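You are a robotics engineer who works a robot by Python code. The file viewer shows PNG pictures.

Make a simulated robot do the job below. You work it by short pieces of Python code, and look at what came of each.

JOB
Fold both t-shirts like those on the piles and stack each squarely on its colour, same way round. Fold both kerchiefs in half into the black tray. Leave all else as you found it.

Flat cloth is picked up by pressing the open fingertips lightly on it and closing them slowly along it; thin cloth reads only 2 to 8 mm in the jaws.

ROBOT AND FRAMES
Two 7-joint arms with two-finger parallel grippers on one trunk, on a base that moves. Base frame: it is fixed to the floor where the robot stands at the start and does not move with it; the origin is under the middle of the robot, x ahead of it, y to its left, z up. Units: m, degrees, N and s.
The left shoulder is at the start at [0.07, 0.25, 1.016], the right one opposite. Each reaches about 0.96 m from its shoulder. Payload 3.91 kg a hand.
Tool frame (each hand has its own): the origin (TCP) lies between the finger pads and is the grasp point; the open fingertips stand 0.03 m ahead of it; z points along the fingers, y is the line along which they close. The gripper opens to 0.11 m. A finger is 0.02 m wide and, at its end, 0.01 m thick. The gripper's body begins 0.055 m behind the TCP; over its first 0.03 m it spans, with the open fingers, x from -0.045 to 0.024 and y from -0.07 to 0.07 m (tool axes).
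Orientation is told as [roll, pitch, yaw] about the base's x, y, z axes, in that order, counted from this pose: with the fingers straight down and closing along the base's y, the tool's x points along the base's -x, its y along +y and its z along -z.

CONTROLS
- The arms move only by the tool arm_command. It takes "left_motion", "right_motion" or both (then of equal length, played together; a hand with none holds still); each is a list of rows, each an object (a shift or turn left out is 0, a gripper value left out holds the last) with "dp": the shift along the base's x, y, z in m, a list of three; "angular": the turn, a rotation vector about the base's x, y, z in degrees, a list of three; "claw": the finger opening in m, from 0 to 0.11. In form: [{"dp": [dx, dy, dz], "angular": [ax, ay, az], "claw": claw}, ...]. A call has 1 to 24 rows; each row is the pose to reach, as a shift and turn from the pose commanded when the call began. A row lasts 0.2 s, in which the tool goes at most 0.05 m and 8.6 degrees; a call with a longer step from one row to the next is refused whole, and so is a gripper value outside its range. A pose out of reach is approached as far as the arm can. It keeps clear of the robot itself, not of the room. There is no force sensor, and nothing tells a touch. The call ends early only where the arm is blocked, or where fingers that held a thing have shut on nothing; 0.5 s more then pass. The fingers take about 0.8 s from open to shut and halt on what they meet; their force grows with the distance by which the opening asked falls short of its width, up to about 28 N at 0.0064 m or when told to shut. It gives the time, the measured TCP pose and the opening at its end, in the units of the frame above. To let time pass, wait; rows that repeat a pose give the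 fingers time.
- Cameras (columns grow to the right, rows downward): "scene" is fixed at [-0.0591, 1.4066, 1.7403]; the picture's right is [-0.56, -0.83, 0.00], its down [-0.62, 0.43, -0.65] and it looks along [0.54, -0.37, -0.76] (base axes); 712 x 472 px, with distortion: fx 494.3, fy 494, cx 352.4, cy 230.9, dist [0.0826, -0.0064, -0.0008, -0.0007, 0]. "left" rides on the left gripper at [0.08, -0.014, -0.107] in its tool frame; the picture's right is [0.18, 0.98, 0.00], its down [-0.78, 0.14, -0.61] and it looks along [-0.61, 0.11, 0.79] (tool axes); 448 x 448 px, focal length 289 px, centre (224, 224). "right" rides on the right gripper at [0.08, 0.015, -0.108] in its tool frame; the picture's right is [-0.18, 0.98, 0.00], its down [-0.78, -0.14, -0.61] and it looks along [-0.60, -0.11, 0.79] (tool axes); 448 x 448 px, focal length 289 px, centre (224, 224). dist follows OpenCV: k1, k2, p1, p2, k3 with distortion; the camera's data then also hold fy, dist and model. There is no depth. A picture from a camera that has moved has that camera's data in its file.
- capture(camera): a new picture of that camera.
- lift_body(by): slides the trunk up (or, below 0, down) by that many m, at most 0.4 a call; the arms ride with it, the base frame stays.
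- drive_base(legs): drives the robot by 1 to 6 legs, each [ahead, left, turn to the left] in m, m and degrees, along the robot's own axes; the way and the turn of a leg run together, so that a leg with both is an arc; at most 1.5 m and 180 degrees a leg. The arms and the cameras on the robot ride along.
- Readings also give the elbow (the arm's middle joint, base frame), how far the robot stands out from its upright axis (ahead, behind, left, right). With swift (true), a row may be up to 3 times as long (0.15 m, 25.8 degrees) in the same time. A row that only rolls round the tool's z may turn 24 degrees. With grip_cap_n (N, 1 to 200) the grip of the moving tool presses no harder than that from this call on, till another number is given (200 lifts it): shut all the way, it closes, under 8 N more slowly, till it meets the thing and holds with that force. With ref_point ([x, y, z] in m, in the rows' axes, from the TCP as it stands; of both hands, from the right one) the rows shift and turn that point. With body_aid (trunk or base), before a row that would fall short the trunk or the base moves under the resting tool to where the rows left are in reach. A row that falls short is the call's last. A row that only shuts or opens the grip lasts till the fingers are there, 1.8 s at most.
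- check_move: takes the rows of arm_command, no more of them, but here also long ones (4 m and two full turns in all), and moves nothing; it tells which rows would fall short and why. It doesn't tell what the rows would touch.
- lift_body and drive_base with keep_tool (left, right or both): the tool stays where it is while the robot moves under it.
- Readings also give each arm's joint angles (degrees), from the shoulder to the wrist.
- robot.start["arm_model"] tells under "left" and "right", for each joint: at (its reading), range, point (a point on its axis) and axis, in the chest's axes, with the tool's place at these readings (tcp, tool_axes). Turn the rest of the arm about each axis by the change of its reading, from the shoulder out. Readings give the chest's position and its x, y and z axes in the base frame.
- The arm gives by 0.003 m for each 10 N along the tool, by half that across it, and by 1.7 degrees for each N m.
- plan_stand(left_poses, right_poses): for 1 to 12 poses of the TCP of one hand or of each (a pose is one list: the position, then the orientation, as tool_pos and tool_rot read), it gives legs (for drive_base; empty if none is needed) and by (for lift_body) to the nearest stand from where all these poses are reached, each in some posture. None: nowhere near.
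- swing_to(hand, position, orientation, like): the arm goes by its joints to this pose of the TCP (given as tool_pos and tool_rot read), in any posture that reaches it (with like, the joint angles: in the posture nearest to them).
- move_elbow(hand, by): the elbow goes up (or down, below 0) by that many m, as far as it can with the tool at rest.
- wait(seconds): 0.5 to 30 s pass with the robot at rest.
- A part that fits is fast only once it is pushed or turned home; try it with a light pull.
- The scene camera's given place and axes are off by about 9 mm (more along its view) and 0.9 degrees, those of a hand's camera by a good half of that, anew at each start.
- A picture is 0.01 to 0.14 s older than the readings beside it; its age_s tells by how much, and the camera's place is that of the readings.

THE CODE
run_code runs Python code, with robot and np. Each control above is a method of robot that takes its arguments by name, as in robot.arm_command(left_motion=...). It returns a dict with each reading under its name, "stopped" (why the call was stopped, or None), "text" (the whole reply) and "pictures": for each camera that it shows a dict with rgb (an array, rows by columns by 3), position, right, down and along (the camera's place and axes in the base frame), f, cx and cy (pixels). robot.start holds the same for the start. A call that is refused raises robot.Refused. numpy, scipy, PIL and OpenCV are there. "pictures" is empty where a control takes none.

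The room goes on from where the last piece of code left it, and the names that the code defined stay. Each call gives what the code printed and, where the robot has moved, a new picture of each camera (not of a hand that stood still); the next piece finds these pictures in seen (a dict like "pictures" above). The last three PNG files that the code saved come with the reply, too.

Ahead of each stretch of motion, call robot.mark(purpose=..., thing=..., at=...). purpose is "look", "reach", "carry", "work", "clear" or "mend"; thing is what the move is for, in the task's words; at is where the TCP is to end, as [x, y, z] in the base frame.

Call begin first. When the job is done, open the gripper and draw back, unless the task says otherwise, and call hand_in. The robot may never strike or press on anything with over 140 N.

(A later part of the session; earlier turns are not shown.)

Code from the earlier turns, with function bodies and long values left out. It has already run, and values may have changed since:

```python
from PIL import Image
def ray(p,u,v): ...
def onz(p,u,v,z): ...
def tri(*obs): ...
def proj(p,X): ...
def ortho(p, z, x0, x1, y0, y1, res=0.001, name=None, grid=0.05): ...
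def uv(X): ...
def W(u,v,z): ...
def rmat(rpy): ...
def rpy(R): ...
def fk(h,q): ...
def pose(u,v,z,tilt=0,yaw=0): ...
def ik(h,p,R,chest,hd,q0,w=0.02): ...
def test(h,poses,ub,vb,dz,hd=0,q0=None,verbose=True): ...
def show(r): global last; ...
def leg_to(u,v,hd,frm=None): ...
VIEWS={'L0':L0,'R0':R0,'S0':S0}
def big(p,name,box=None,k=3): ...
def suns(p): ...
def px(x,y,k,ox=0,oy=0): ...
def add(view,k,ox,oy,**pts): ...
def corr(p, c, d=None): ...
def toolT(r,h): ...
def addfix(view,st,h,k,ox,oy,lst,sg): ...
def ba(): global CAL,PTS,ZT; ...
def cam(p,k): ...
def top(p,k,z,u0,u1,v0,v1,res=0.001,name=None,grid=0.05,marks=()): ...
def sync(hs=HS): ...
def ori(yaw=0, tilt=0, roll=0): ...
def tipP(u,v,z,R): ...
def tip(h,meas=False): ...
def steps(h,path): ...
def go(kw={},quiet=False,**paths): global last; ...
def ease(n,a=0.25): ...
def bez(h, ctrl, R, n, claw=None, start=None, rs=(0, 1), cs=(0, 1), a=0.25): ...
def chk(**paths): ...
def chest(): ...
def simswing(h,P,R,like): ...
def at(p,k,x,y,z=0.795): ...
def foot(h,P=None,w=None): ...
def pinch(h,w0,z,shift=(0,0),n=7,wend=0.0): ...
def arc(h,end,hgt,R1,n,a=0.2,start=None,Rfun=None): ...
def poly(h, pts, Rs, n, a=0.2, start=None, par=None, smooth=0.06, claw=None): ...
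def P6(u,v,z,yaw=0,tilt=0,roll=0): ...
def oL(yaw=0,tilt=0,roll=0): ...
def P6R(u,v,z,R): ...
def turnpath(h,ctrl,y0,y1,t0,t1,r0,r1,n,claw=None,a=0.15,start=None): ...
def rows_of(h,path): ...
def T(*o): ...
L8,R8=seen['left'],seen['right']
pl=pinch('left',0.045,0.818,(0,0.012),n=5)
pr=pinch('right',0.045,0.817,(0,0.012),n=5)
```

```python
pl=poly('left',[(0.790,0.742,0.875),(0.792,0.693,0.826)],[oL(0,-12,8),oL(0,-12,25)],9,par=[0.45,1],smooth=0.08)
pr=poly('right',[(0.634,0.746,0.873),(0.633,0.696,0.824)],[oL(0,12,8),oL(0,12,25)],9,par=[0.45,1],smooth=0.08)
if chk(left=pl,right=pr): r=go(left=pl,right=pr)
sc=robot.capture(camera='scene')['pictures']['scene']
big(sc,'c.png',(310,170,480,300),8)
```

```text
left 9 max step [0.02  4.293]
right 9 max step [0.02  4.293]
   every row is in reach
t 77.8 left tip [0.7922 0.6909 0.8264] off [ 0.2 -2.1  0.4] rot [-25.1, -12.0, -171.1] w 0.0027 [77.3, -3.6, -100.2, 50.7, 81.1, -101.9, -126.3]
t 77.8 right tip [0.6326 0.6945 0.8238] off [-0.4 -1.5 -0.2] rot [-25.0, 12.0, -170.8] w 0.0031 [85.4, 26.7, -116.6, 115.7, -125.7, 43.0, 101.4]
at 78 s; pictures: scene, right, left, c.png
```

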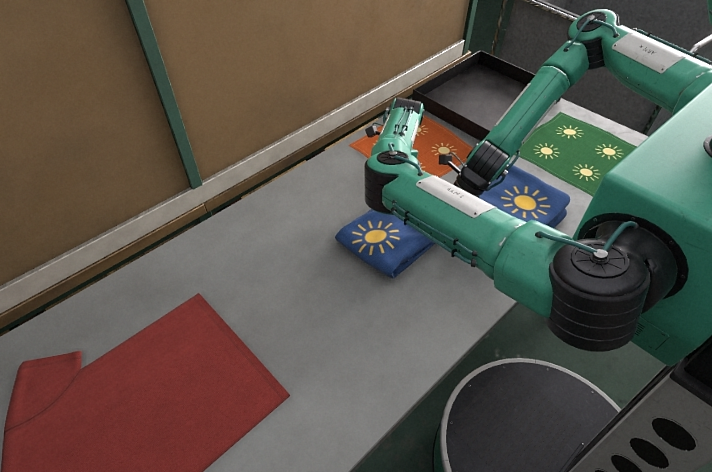

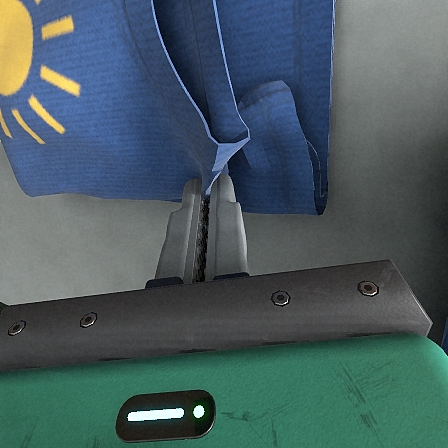

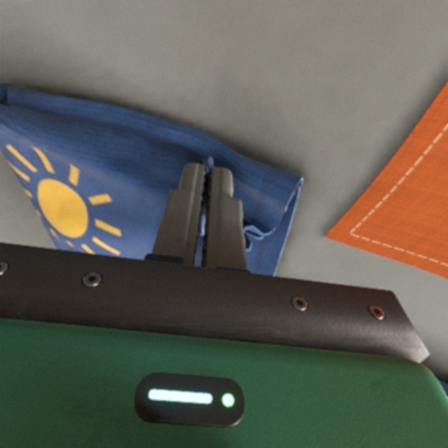

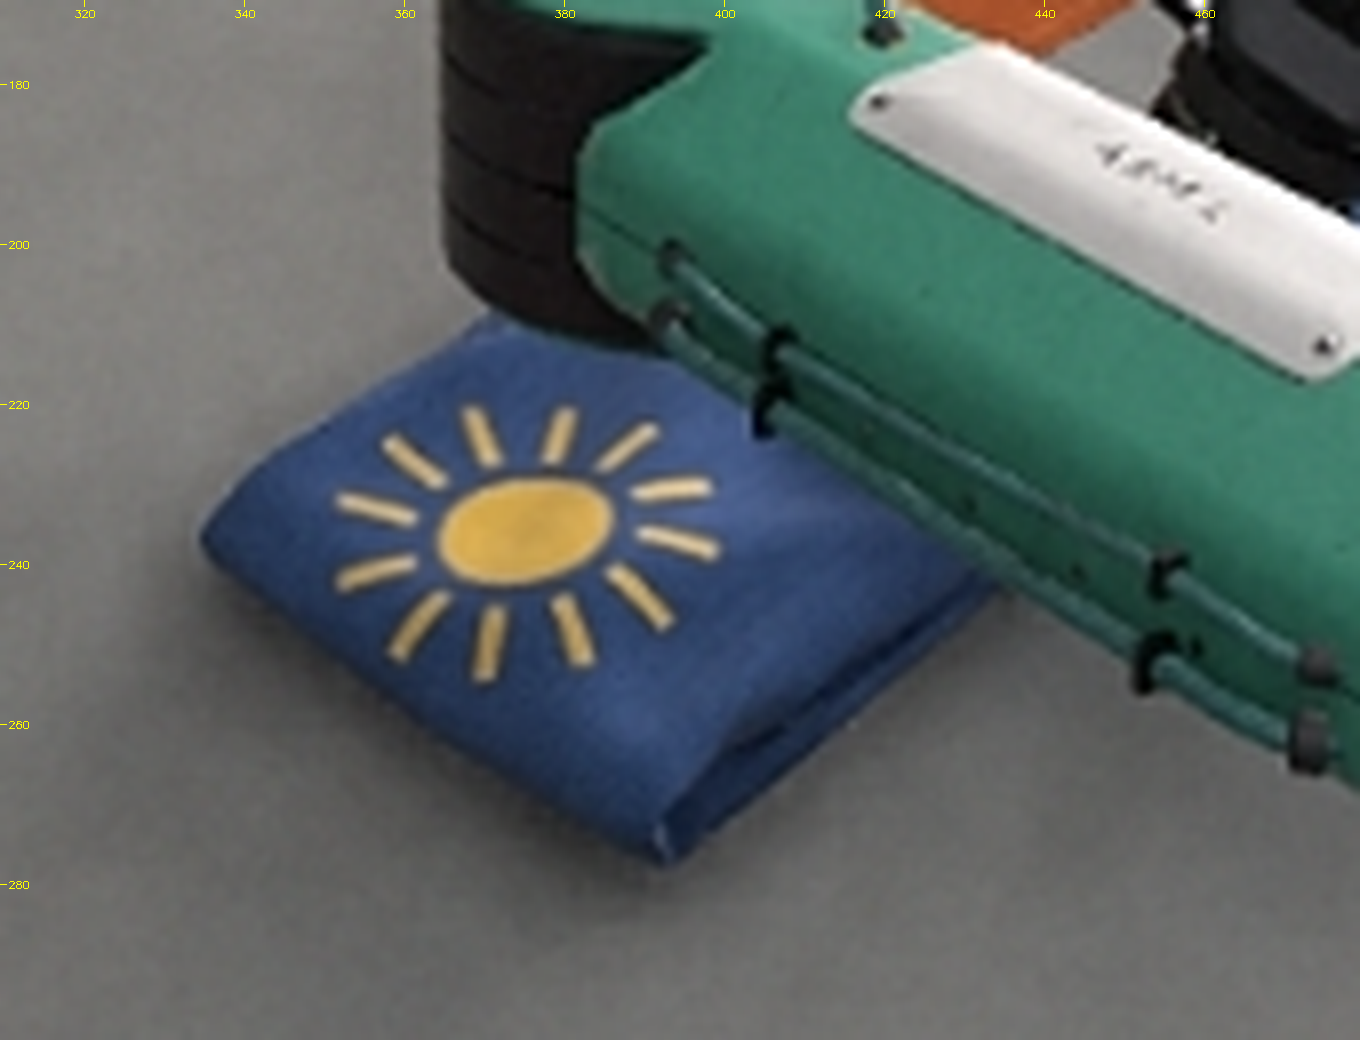

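```python
L9,R9=seen['left'],seen['right']
print('crease',at(sc,'S',392,277,0.803),at(sc,'S',334.5,237,0.81))
print('hem',at(R9,'R',321,214,0.803),at(L9,'L',303,178,0.806))
print('sun',T((L9,'L',63,209),(sc,'S',375,236)))
a=top(L9,'L',0.808,0.58,0.85,0.6,0.91,0.0005,grid=0.02);b=top(R9,'R',0.808,0.58,0.85,0.6,0.91,0.0005,grid=0.02)
Image.fromarray(np.hstack([a[:540],b[:540]])).save('a.png')
```

```text
crease [0.6124 0.8626 0.803 ] [0.792  0.8825 0.81  ]
hem [0.6176 0.6385 0.803 ] [0.8014 0.6433 0.806 ]
sun (array([0.7101, 0.8202, 0.8337]), [0.0021, 0.0021])
at 78 s; pictures: a.png
```

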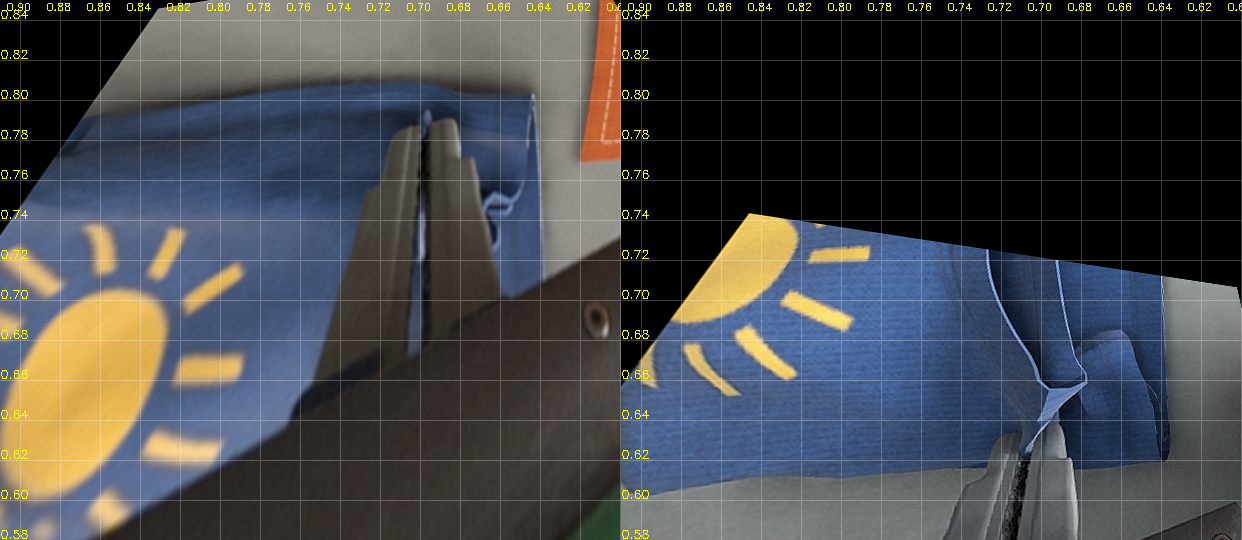

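```python
robot.mark(purpose='reach',thing='folded blue t-shirt, both corners of the open end',at=list(W(0.788,0.67,0.835)))
pl=[tipP(0.791,0.688,0.828,oL(0,-12,20))+(0.016,),tipP(0.790,0.681,0.829,oL(0,-12,14))+(0.033,),tipP(0.788,0.675,0.827,oL(0,-12,8))+(0.05,),tipP(0.787,0.675,0.818,oL(0,-12,7))+(0.05,),tipP(0.787,0.675,0.809,oL(0,-12,7))+(0.05,),tipP(0.787,0.675,0.806,oL(0,-12,7))+(0.05,)]
pr=[tipP(0.633,0.690,0.826,oL(0,12,20))+(0.016,),tipP(0.633,0.681,0.827,oL(0,12,14))+(0.033,),tipP(0.634,0.672,0.825,oL(0,12,8))+(0.05,),tipP(0.634,0.672,0.816,oL(0,12,7))+(0.05,),tipP(0.634,0.672,0.806,oL(0,12,7))+(0.05,),tipP(0.634,0.672,0.803,oL(0,12,7))+(0.05,)]
if chk(left=pl,right=pr): r=go(left=pl,right=pr)
```

```text
left 6 max step [0.009 6.   ]
right 6 max step [0.01 6.  ]
   every row is in reach
t 79.9 left tip [0.7871 0.6727 0.8096] off [ 0.1 -2.3  3.6] rot [-6.8, -11.8, -171.0] w 0.0496 [73.8, 4.1, -92.3, 58.5, 83.5, -90.9, -125.0]
t 79.9 right tip [0.6337 0.6709 0.806 ] off [-0.3 -1.1  3. ] rot [-6.6, 12.1, -170.9] w 0.0496 [89.0, 18.1, -120.5, 112.4, -119.1, 58.1, 104.7]
at 80 s; pictures: scene, right, left
```

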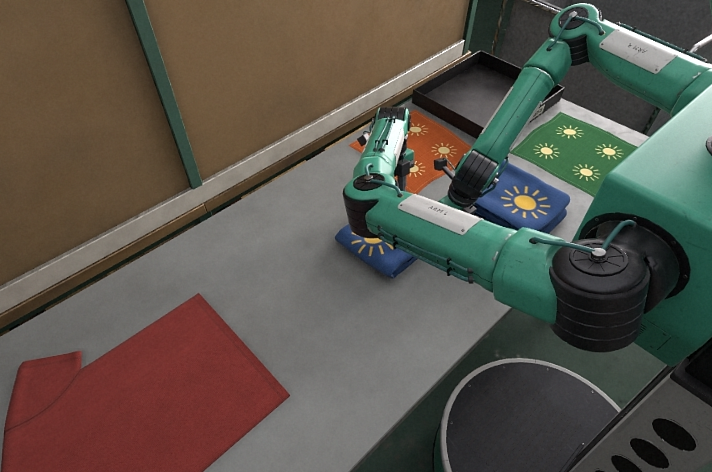

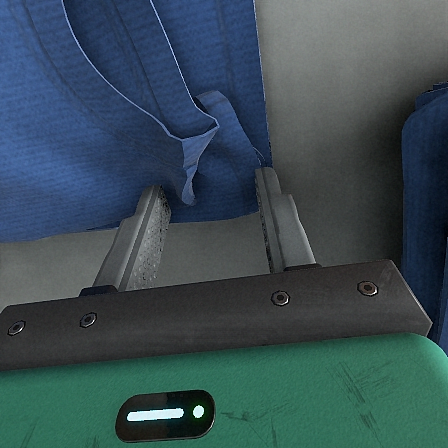

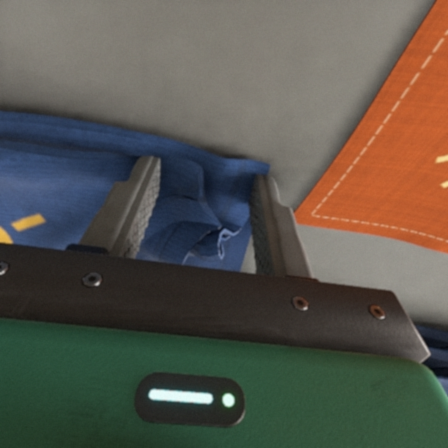

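```python
pl=pinch('left',0.05,0.8055,(0,0.016),n=6);pr=pinch('right',0.05,0.802,(0,0.016),n=6)
r=go(left=pl+pl[-1:]*2,right=pr+pr[-1:]*2)
```

```text
t 82.1 left tip [0.7873 0.6876 0.8092] off [ 0.3 -3.4  3.7] rot [-6.9, -12.0, -170.9] w 0.0075 [73.7, 6.1, -92.1, 60.3, 83.4, -91.0, -125.2]
t 82.1 right tip [0.6344 0.6861 0.8043] off [ 0.4 -1.9  2.3] rot [-7.2, 12.2, -171.1] w 0.0037 [88.1, 16.3, -119.6, 111.0, -119.2, 58.4, 105.3]
at 82 s; pictures: scene, right, left
```

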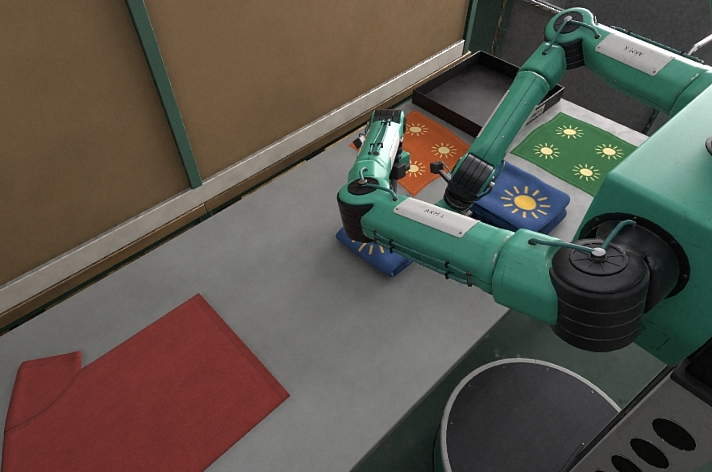

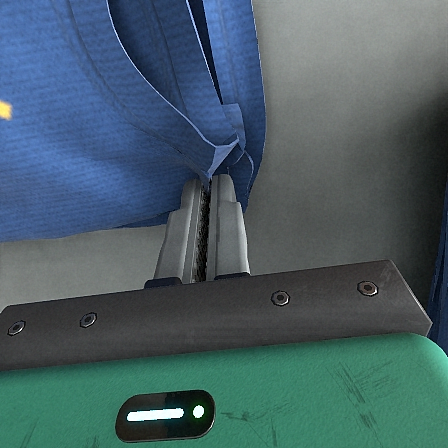

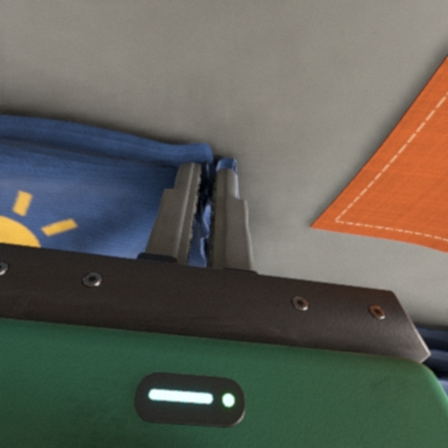

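```python
big(seen['right'],'a.png',(140,60,300,250),6);big(seen['left'],'b.png',(140,110,300,280),6)
```

```text
at 82 s; pictures: a.png, b.png
```

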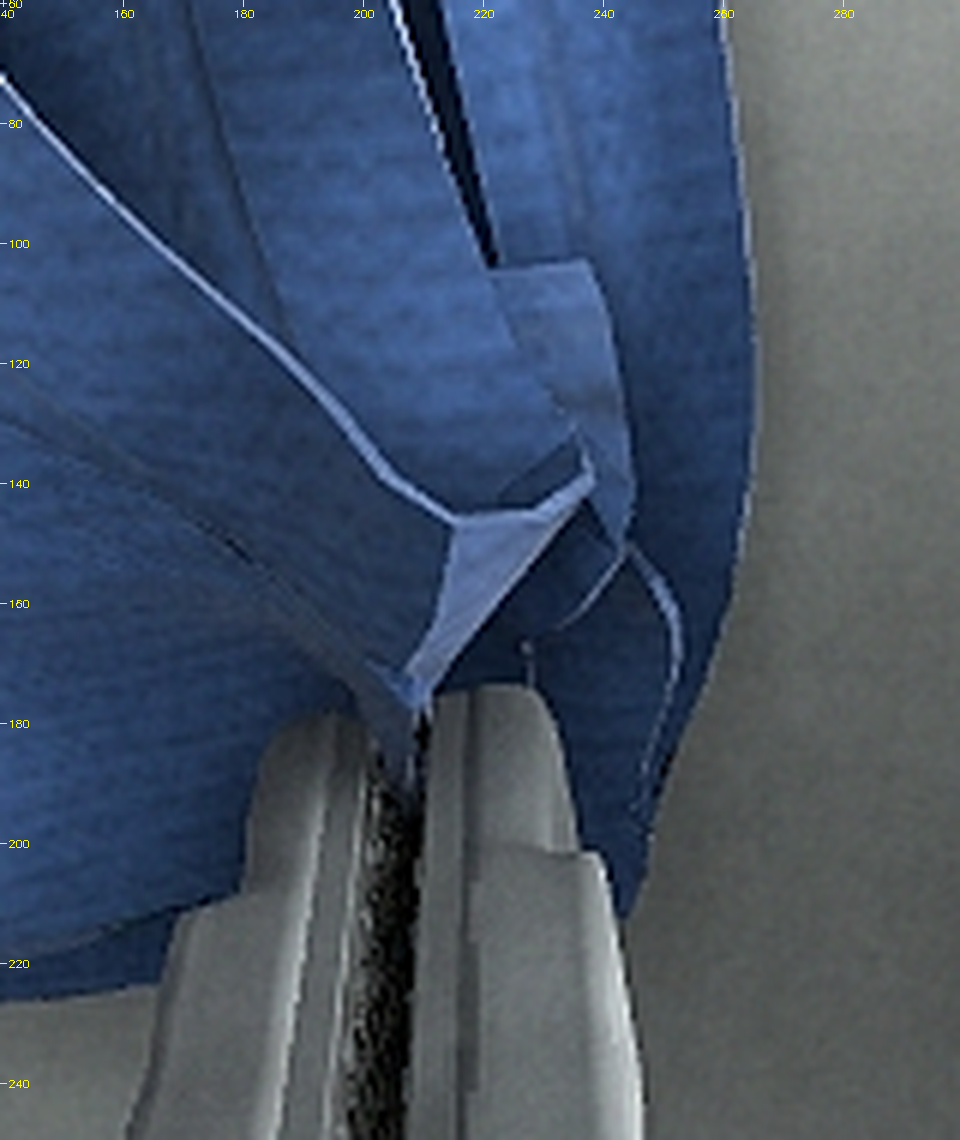

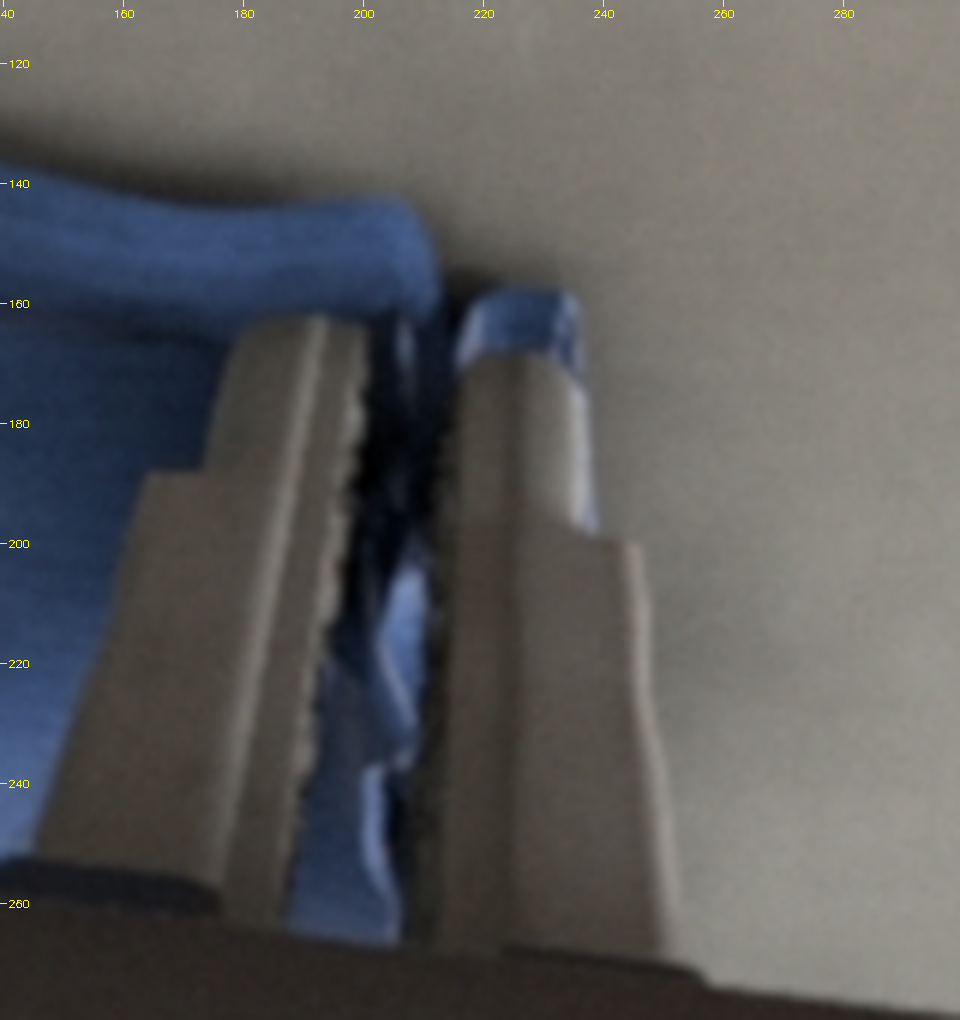

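```python
robot.mark(purpose='carry',thing='folded blue t-shirt onto the blue pile',at=list(W(0.64,0.55,0.89)))
pl=bez('left',[(0.787,0.705,0.875)],oL(0,-12,3),4);pr=bez('right',[(0.634,0.703,0.872)],oL(0,12,3),4)
r=go(left=pl,right=pr)
sc=robot.capture(camera='scene')['pictures']['scene']
big(sc,'c.png',(310,170,480,300),8)
```

```text
t 83.5 left tip [0.787  0.7039 0.8757] off [ 0.  -1.1  0.7] rot [-3.3, -11.9, -171.2] w 0.0071 [78.4, 12.0, -89.5, 69.1, 88.1, -93.2, -122.9]
t 83.5 right tip [0.6341 0.7022 0.8723] off [ 0.1 -0.8  0.3] rot [-3.3, 12.1, -170.8] w 0.0034 [95.9, 13.2, -115.8, 112.9, -108.5, 64.6, 104.7]
at 84 s; pictures: scene, right, left, c.png
```

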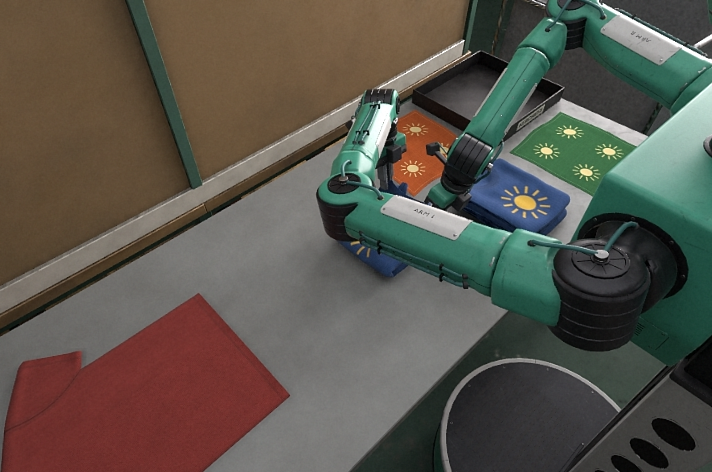

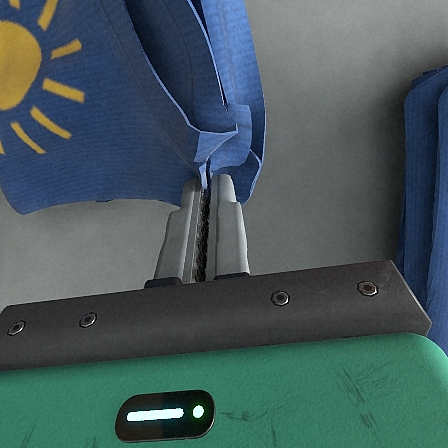

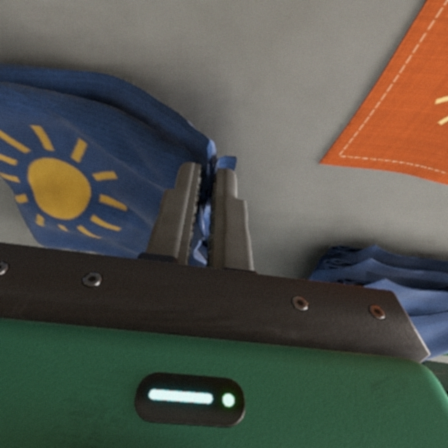

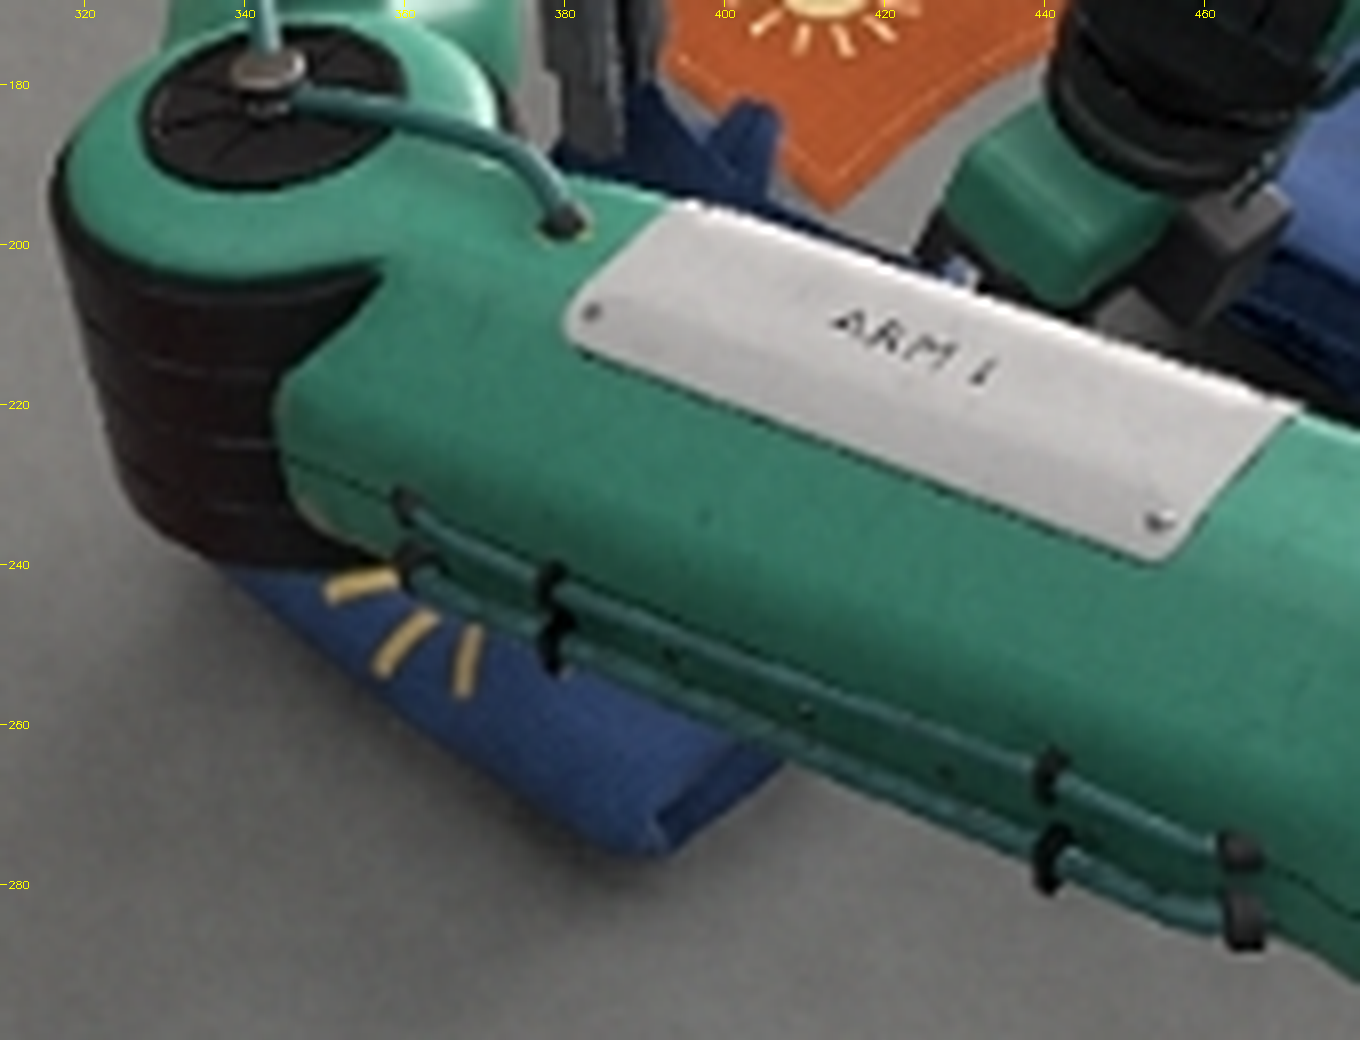

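```python
big(seen['right'],'a.png',(150,80,290,240),7)
def pair(c,z,yaw,half,roll=0,tl=12,dzl=0.003):
    # c: midpoint (u,v); the left hand lies 'half' along the pair's axis (yaw from +u)
    a=np.radians(yaw);d=np.array([np.cos(a),np.sin(a)])*half
    return tipP(c[0]+d[0],c[1]+d[1],z+dzl,oL(yaw,-tl,roll)),tipP(c[0]-d[0],c[1]-d[1],z,oL(yaw,tl,roll))
def pairpath(keys,n,par,a=0.15,smooth=0.1,f=None):
    K=np.array(keys,float);par=np.array(par);Lp=[];Rp=[]
    for e in ease(n,a):
        e=min(e,1.);w=min(smooth,e,1-e);es=np.linspace(e-w,e+w,9)
        k=[np.interp(es,par,K[:,j]).mean() for j in range(K.shape[1])]
        l,r_=(f or pair)(k[:2],*k[2:]);Lp.append(l);Rp.append(r_)
    return Lp,Rp
HALF=0.0765
keys=[(0.7105,0.704,0.872,0,HALF,3),(0.70,0.74,1.0,5,HALF,0),(0.66,0.70,1.075,25,HALF,0),(0.52,0.56,1.085,70,HALF,5),(0.485,0.476,1.075,90,HALF,8)]
pl,pr=pairpath(keys,23,[0,0.22,0.42,0.78,1])
chk(left=pl,right=pr)
k2=[keys[-1],(0.485,0.476,1.03,90,HALF,8),(0.64,0.476,0.865,90,HALF,8)]
l2,r2=pairpath(k2,5,[0,0.2,1])
chk(left=pl[1::2]+l2,right=pr[1::2]+r2)
```

```text
left 23 max step [0.031 6.285]
right 23 max step [0.03  6.578]
   every row is in reach
left 16 max step [ 0.067 12.569]
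right 16 max step [ 0.067 13.156]
   every row is in reach
at 84 s; pictures: scene, a.png
```

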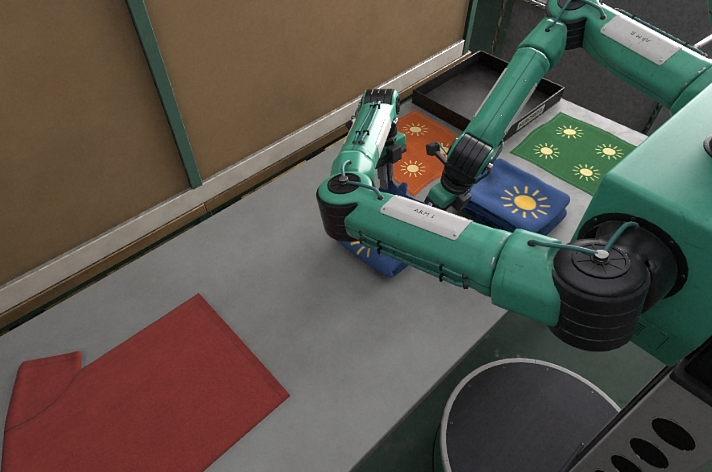

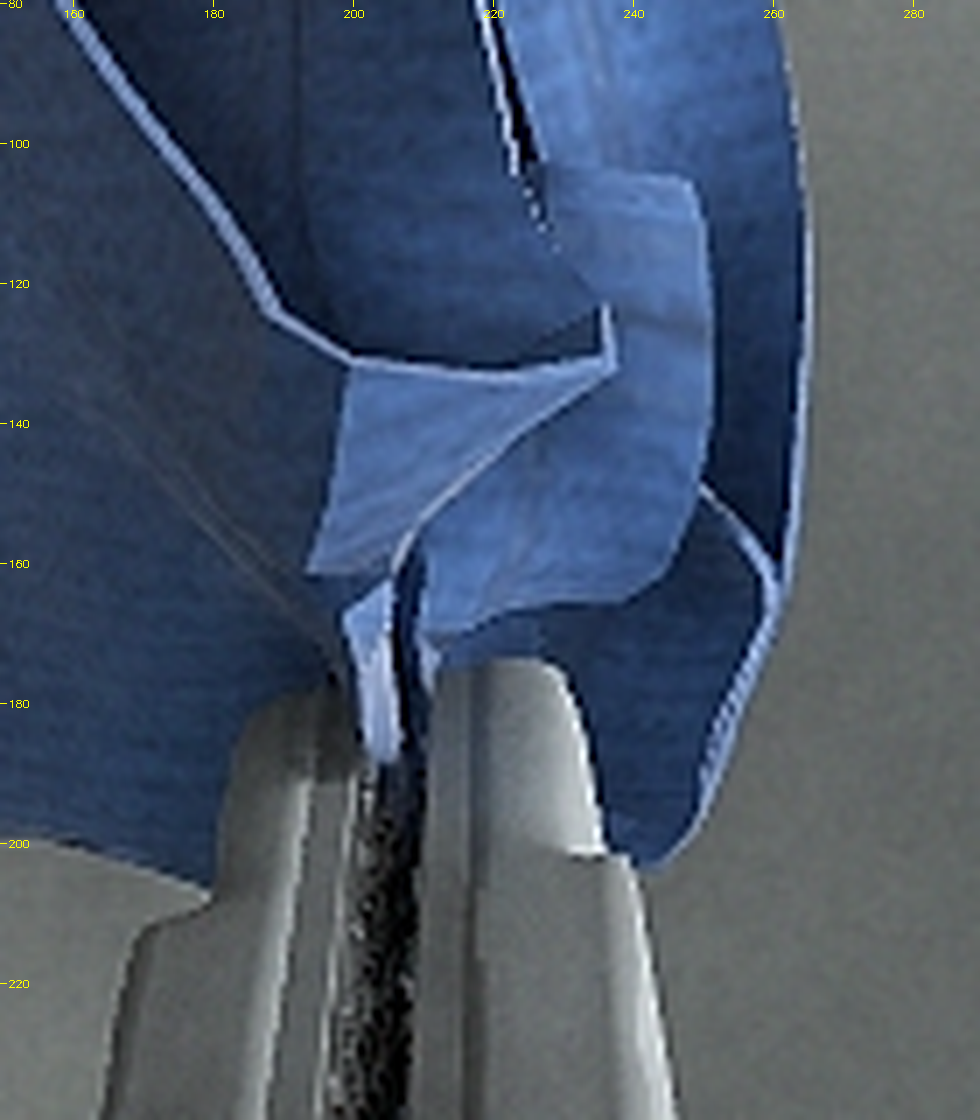

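```python
r=go(left=pl,right=pr)
sc=robot.capture(camera='scene')['pictures']['scene']
big(sc,'c.png',(420,60,640,280),5)
```

```text
t 89.2 left tip [0.4845 0.5501 1.0785] off [-0.5 -2.4  0.5] rot [-8.3, -12.0, -81.2] w 0.0065 [95.8, 5.8, -82.2, 115.5, 102.3, -80.9, 19.5]
t 89.2 right tip [0.4853 0.3983 1.0749] off [ 0.3 -1.2 -0.1] rot [-8.3, 12.1, -81.3] w 0.0034 [107.2, 78.2, -92.7, 139.2, -64.2, 89.8, -28.5]
at 89 s; pictures: scene, right, left, c.png
```

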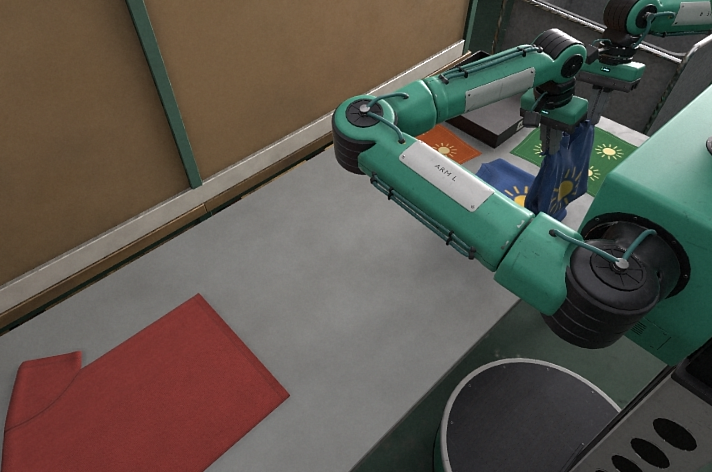

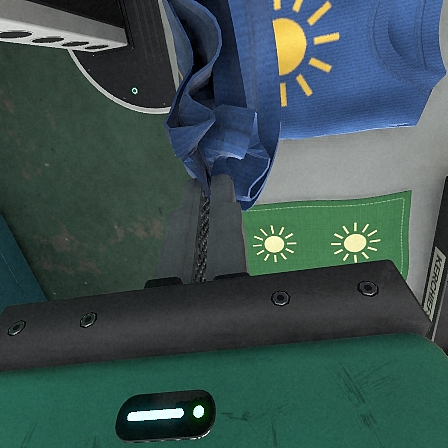

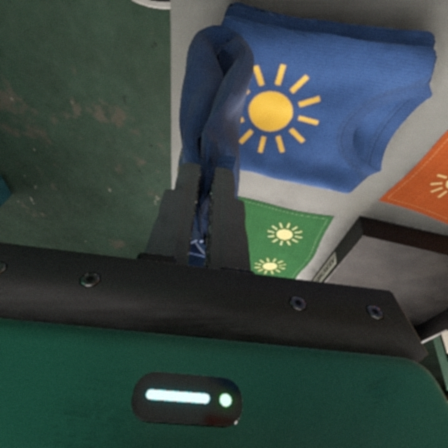

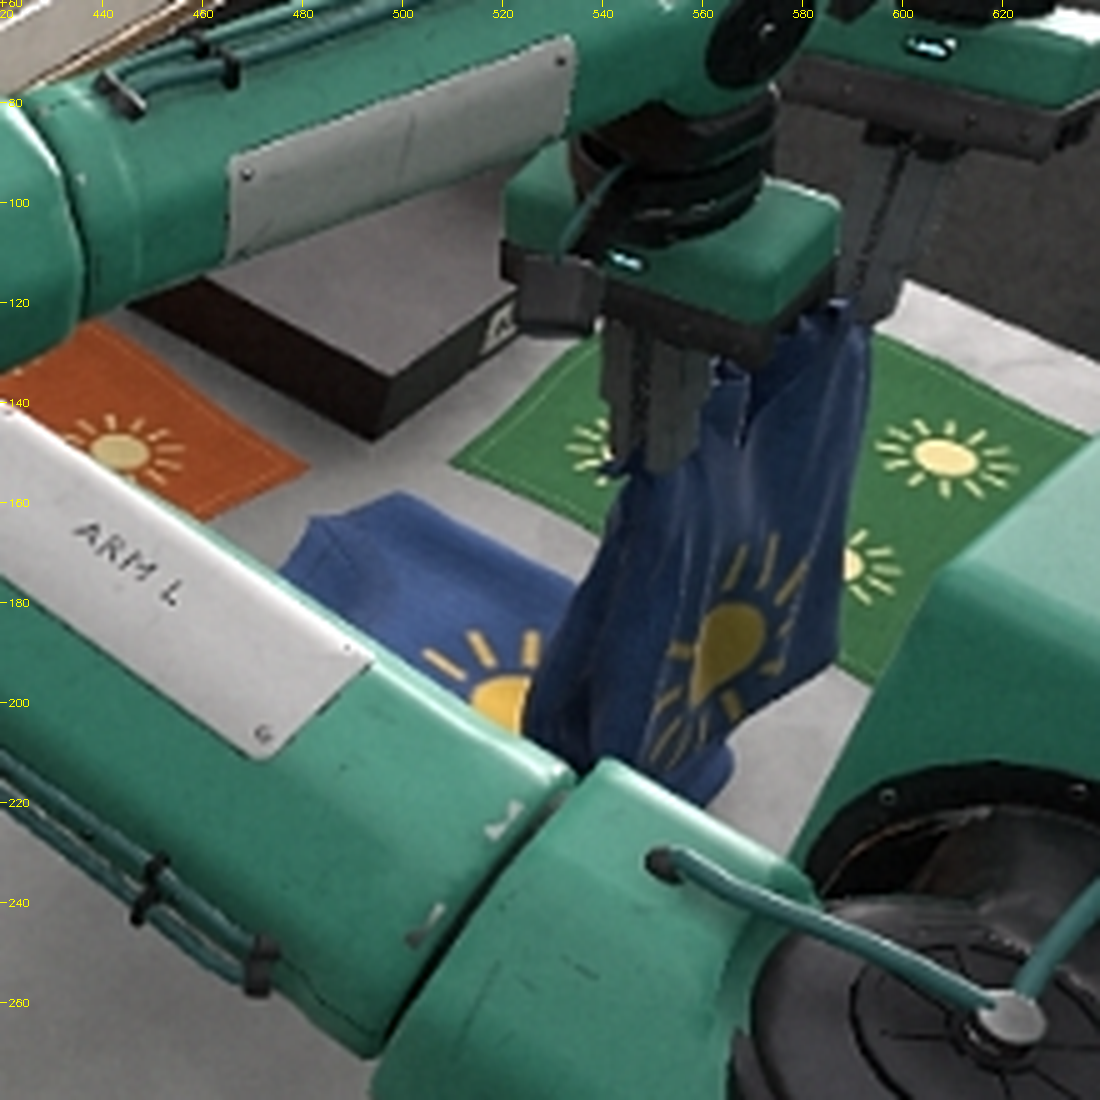

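```python
for z in(0.86,0.87,0.88,0.89,0.90,0.91):
    print(z,at(sc,'S',586,191,z)[:2],'| left cam',at(seen['left'],'L',188,48,z)[:2],at(seen['left'],'L',218,27,z)[:2],at(seen['left'],'L',253,55,z)[:2],'| sun',at(sc,'S',565,188,z+.06)[:2])
print('pile sun now',at(seen['left'],'L',270,111,0.847), uv(PTS['sun']))
big(seen['left'],'a.png',(150,0,448,220),4)
```

```text
0.86 [0.4417 0.346 ] | left cam [0.4203 0.5328] [0.4501 0.5581] [0.4902 0.54  ] | sun [0.4615 0.4435]
0.87 [0.4386 0.358 ] | left cam [0.4227 0.5365] [0.4516 0.561 ] [0.4905 0.5434] | sun [0.458  0.4551]
0.88 [0.4356 0.37  ] | left cam [0.4251 0.5402] [0.4531 0.5639] [0.4909 0.5469] | sun [0.4544 0.4668]
0.89 [0.4325 0.382 ] | left cam [0.4275 0.5439] [0.4547 0.5668] [0.4912 0.5504] | sun [0.4508 0.4785]
0.9 [0.4294 0.394 ] | left cam [0.4299 0.5475] [0.4562 0.5697] [0.4915 0.5538] | sun [0.4473 0.4902]
0.91 [0.4263 0.406 ] | left cam [0.4324 0.5512] [0.4577 0.5727] [0.4918 0.5573] | sun [0.4437 0.5019]
pile sun now [0.5243 0.4777 0.847 ] [0.5269 0.4755 0.8469]
at 89 s; pictures: a.png
```

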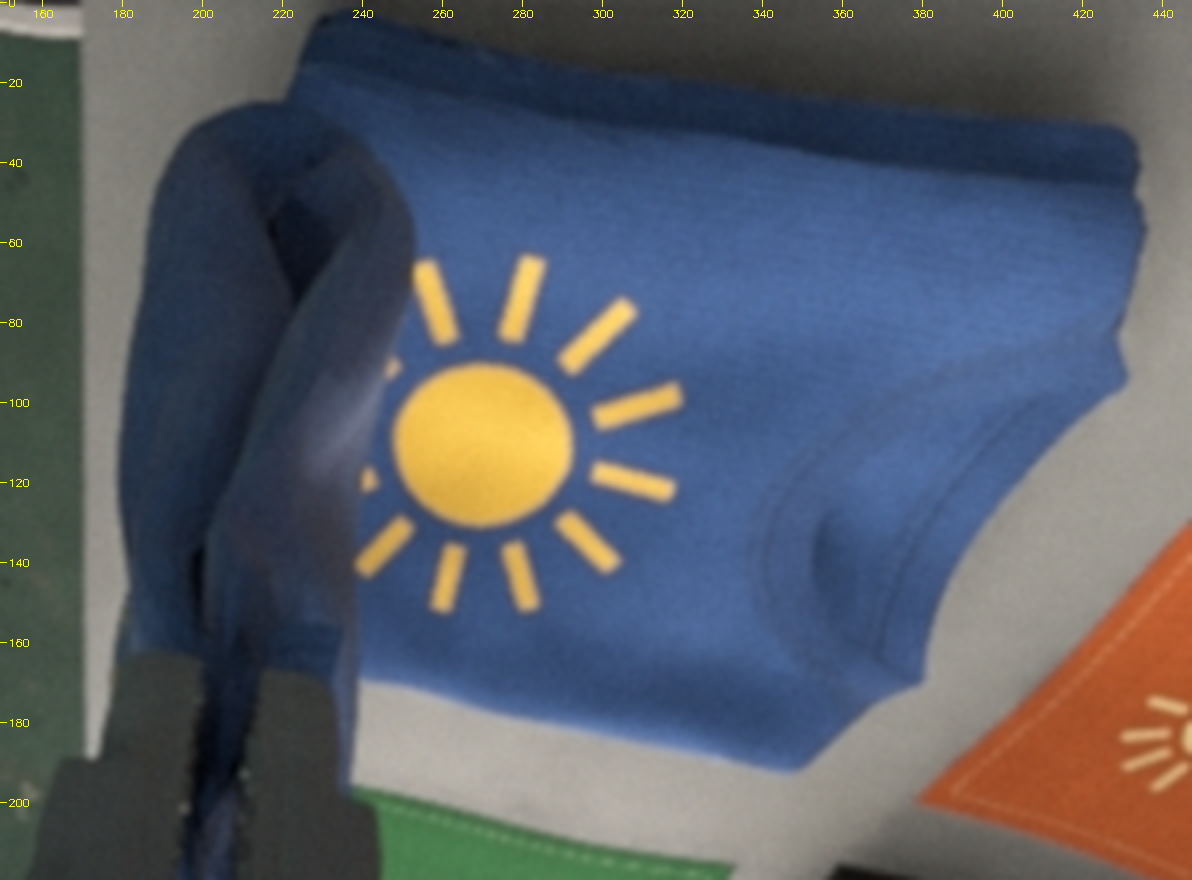

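```python
k2=[keys[-1],(0.499,0.477,1.035,90,HALF,8),(0.571,0.478,0.955,90,HALF,12),(0.636,0.478,0.868,90,HALF,12)]
l2,r2=pairpath(k2,14,[0,0.2,0.6,1],smooth=0.08)
if chk(left=l2,right=r2): r=go(left=l2,right=r2)
sc=robot.capture(camera='scene')['pictures']['scene']
big(sc,'c.png',(430,110,610,270),6)
```

```text
left 14 max step [0.023 0.84 ]
right 14 max step [0.023 0.84 ]
   every row is in reach
t 93.0 left tip [0.6353 0.5525 0.8728] off [-0.7 -2.   1.8] rot [-12.1, -12.0, -81.0] w 0.0068 [78.6, 7.5, -95.4, 89.7, 92.4, -73.0, -10.6]
t 93.0 right tip [0.6353 0.4008 0.8693] off [-0.7 -0.7  1.3] rot [-12.2, 12.1, -81.1] w 0.0034 [86.9, 59.4, -106.7, 109.4, -80.4, 71.4, -45.5]
at 93 s; pictures: scene, right, left, c.png
```

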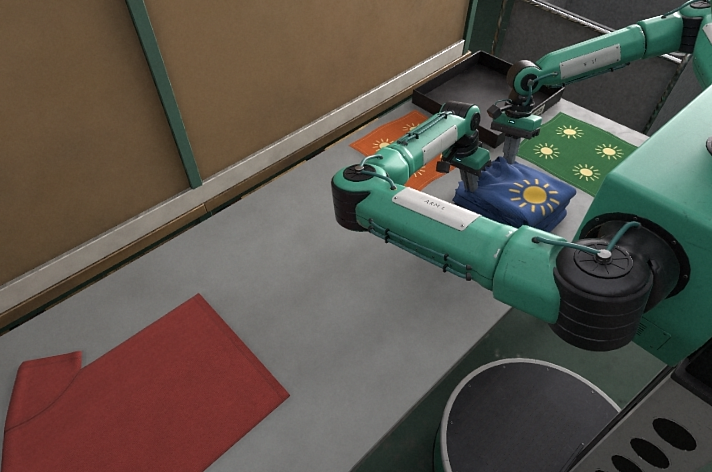

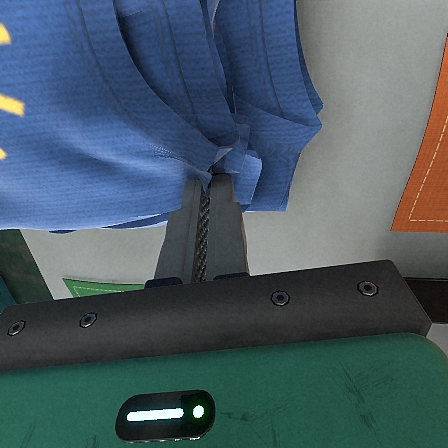

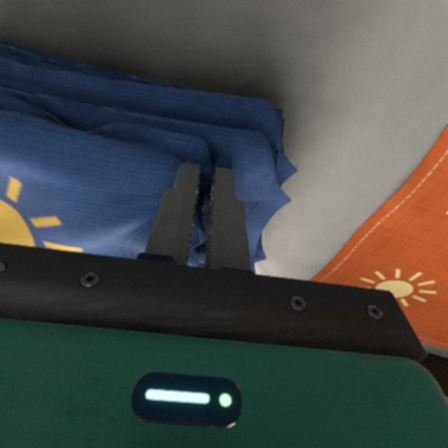

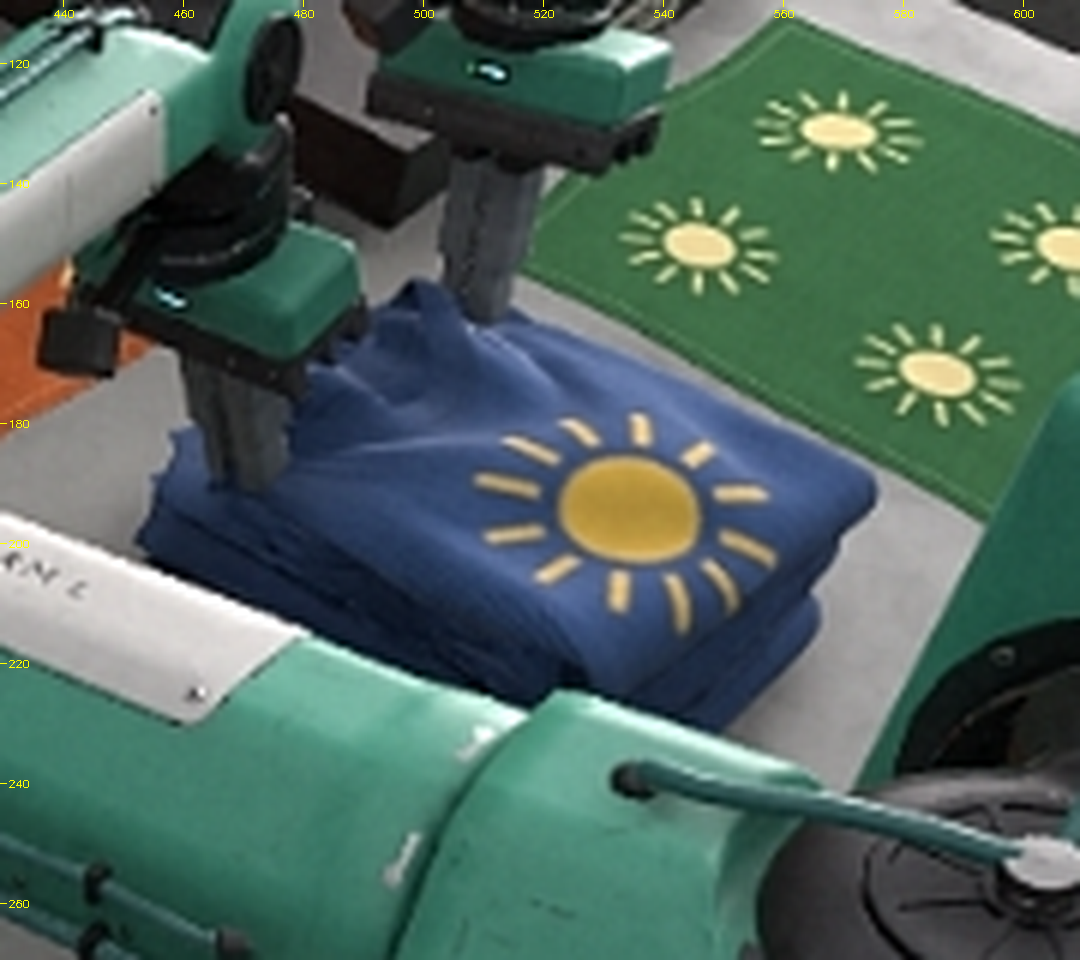

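```python
for z in(0.85,0.86,0.87,0.88,0.89): print(z,'corner R',at(sc,'S',575,192,z)[:2],'corner L',at(sc,'S',531,224,z)[:2],'sun',at(sc,'S',534,194,z)[:2])
print('pile corner before',at(VIEWS['S1'],'S',569,199,0.835),at(VIEWS['S1'],'S',529,234,0.835))
print('pile neck pt',at(seen['right'],'R',321,127,0.843),uv(PTS['pnR']),at(seen['left'],'L',291,198,0.843),uv(PTS['pnL']))
```

```text
0.85 corner R [0.4615 0.3568] corner L [0.4731 0.5307] sun [0.5272 0.4368]
0.86 corner R [0.4582 0.3686] corner L [0.4697 0.5405] sun [0.5232 0.4477]
0.87 corner R [0.4549 0.3803] corner L [0.4663 0.5502] sun [0.5192 0.4585]
0.88 corner R [0.4516 0.3921] corner L [0.4629 0.56  ] sun [0.5151 0.4694]
0.89 corner R [0.4484 0.4038] corner L [0.4595 0.5698] sun [0.5111 0.4802]
pile corner before [0.4629 0.3729 0.835 ] [0.4629 0.5474 0.835 ]
pile neck pt [0.6942 0.4259 0.843 ] [0.696  0.4278 0.8433] [0.6876 0.5301 0.843 ] [0.6928 0.534  0.8438]
at 93 s; pictures: none, as the robot has not moved
```

```python
robot.mark(purpose='clear',thing='blue t-shirt on its pile',at=list(W(0.66,0.55,1.03)))
pl=[];pr=[]
def addk(c,z,roll,w,half=HALF,yaw=90):
    l,r_=pair(c,z,yaw,half,roll);pl.append(l+(w,));pr.append(r_+(w,))
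addk((0.641,0.478),0.858,11,0.0);addk((0.643,0.478),0.850,10,0.0)
for w in(0.014,0.024,0.034,0.044,0.054): addk((0.641+w/2,0.478),0.850-w/2*0.17,10,w)
addk((0.669,0.478),0.847,10,0.056);addk((0.670,0.478),0.862,9,0.06);addk((0.67,0.48),0.89,7,0.06);addk((0.668,0.485),0.93,4,0.06);addk((0.665,0.49),0.97,2,0.06);addk((0.66,0.50),0.995,0,0.06)
if chk(left=pl,right=pr): r=go(left=pl,right=pr)
sc=robot.capture(camera='scene')['pictures']['scene']
big(sc,'c.png',(430,110,610,270),6)
```

```text
left 13 max step [0.041 3.   ]
right 13 max step [0.041 3.   ]
   every row is in reach
STOPPED t: 94.6
left_tool_pos: [0.5656, 0.6553, 0.8945]
left_tool_rot: [-9.3, -12.5, -80.8]
left_gripper_width: 0.0337
left_joint angles: [78.3, 7.6, -95.5, 88.1, 89.9, -71.8, -11.4]
left_elbow: [0.459, 1.0459, 1.1308]
right_tool_pos: [0.5929, 0.4937, 0.8929]
right_tool_rot: [-8.4, 12.5, -80.8]
right_gripper_width: 0.0343
right_joint angles: [86.1, 58.7, -105.7, 107.8, -82.8, 69.0, -45.8]
right_elbow: [0.4261, 0.1661, 1.1929]
left joints allow a turn about the tool's z of: [160.0, -180.0]
right joints allow a turn about the tool's z of: [220.0, -120.0]
trunk travel left (down, up): [-0.65, 0.29]
robot x, y, heading: [0.0476, 0.6938, 9.0]
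stands out: [0.6, 0.29, 0.35, 0.66]
chest position: [0.0523, 0.6953, 1.2131]
chest axes: [[0.9883, 0.1526, -0.0039], [-0.1526, 0.9883, 0.0013], [0.0041, -0.0007, 1.0]]
stopped in row 5 (left hand): the arm was blocked; the commanded pose is now the measured one
t 94.6 left tip [0.6563 0.5523 0.8656] off [  -3.7  -24.2 -132.4] rot [-9.3, -12.5, -80.8] w 0.0337 [78.3, 7.6, -95.5, 88.1, 89.9, -71.8, -11.4]
t 94.6 right tip [0.6584 0.4013 0.8639] off [  -1.6  -22.2 -131.1] rot [-8.4, 12.5, -80.8] w 0.0343 [86.1, 58.7, -105.7, 107.8, -82.8, 69.0, -45.8]
at 95 s; pictures: scene, right, left, c.png
```

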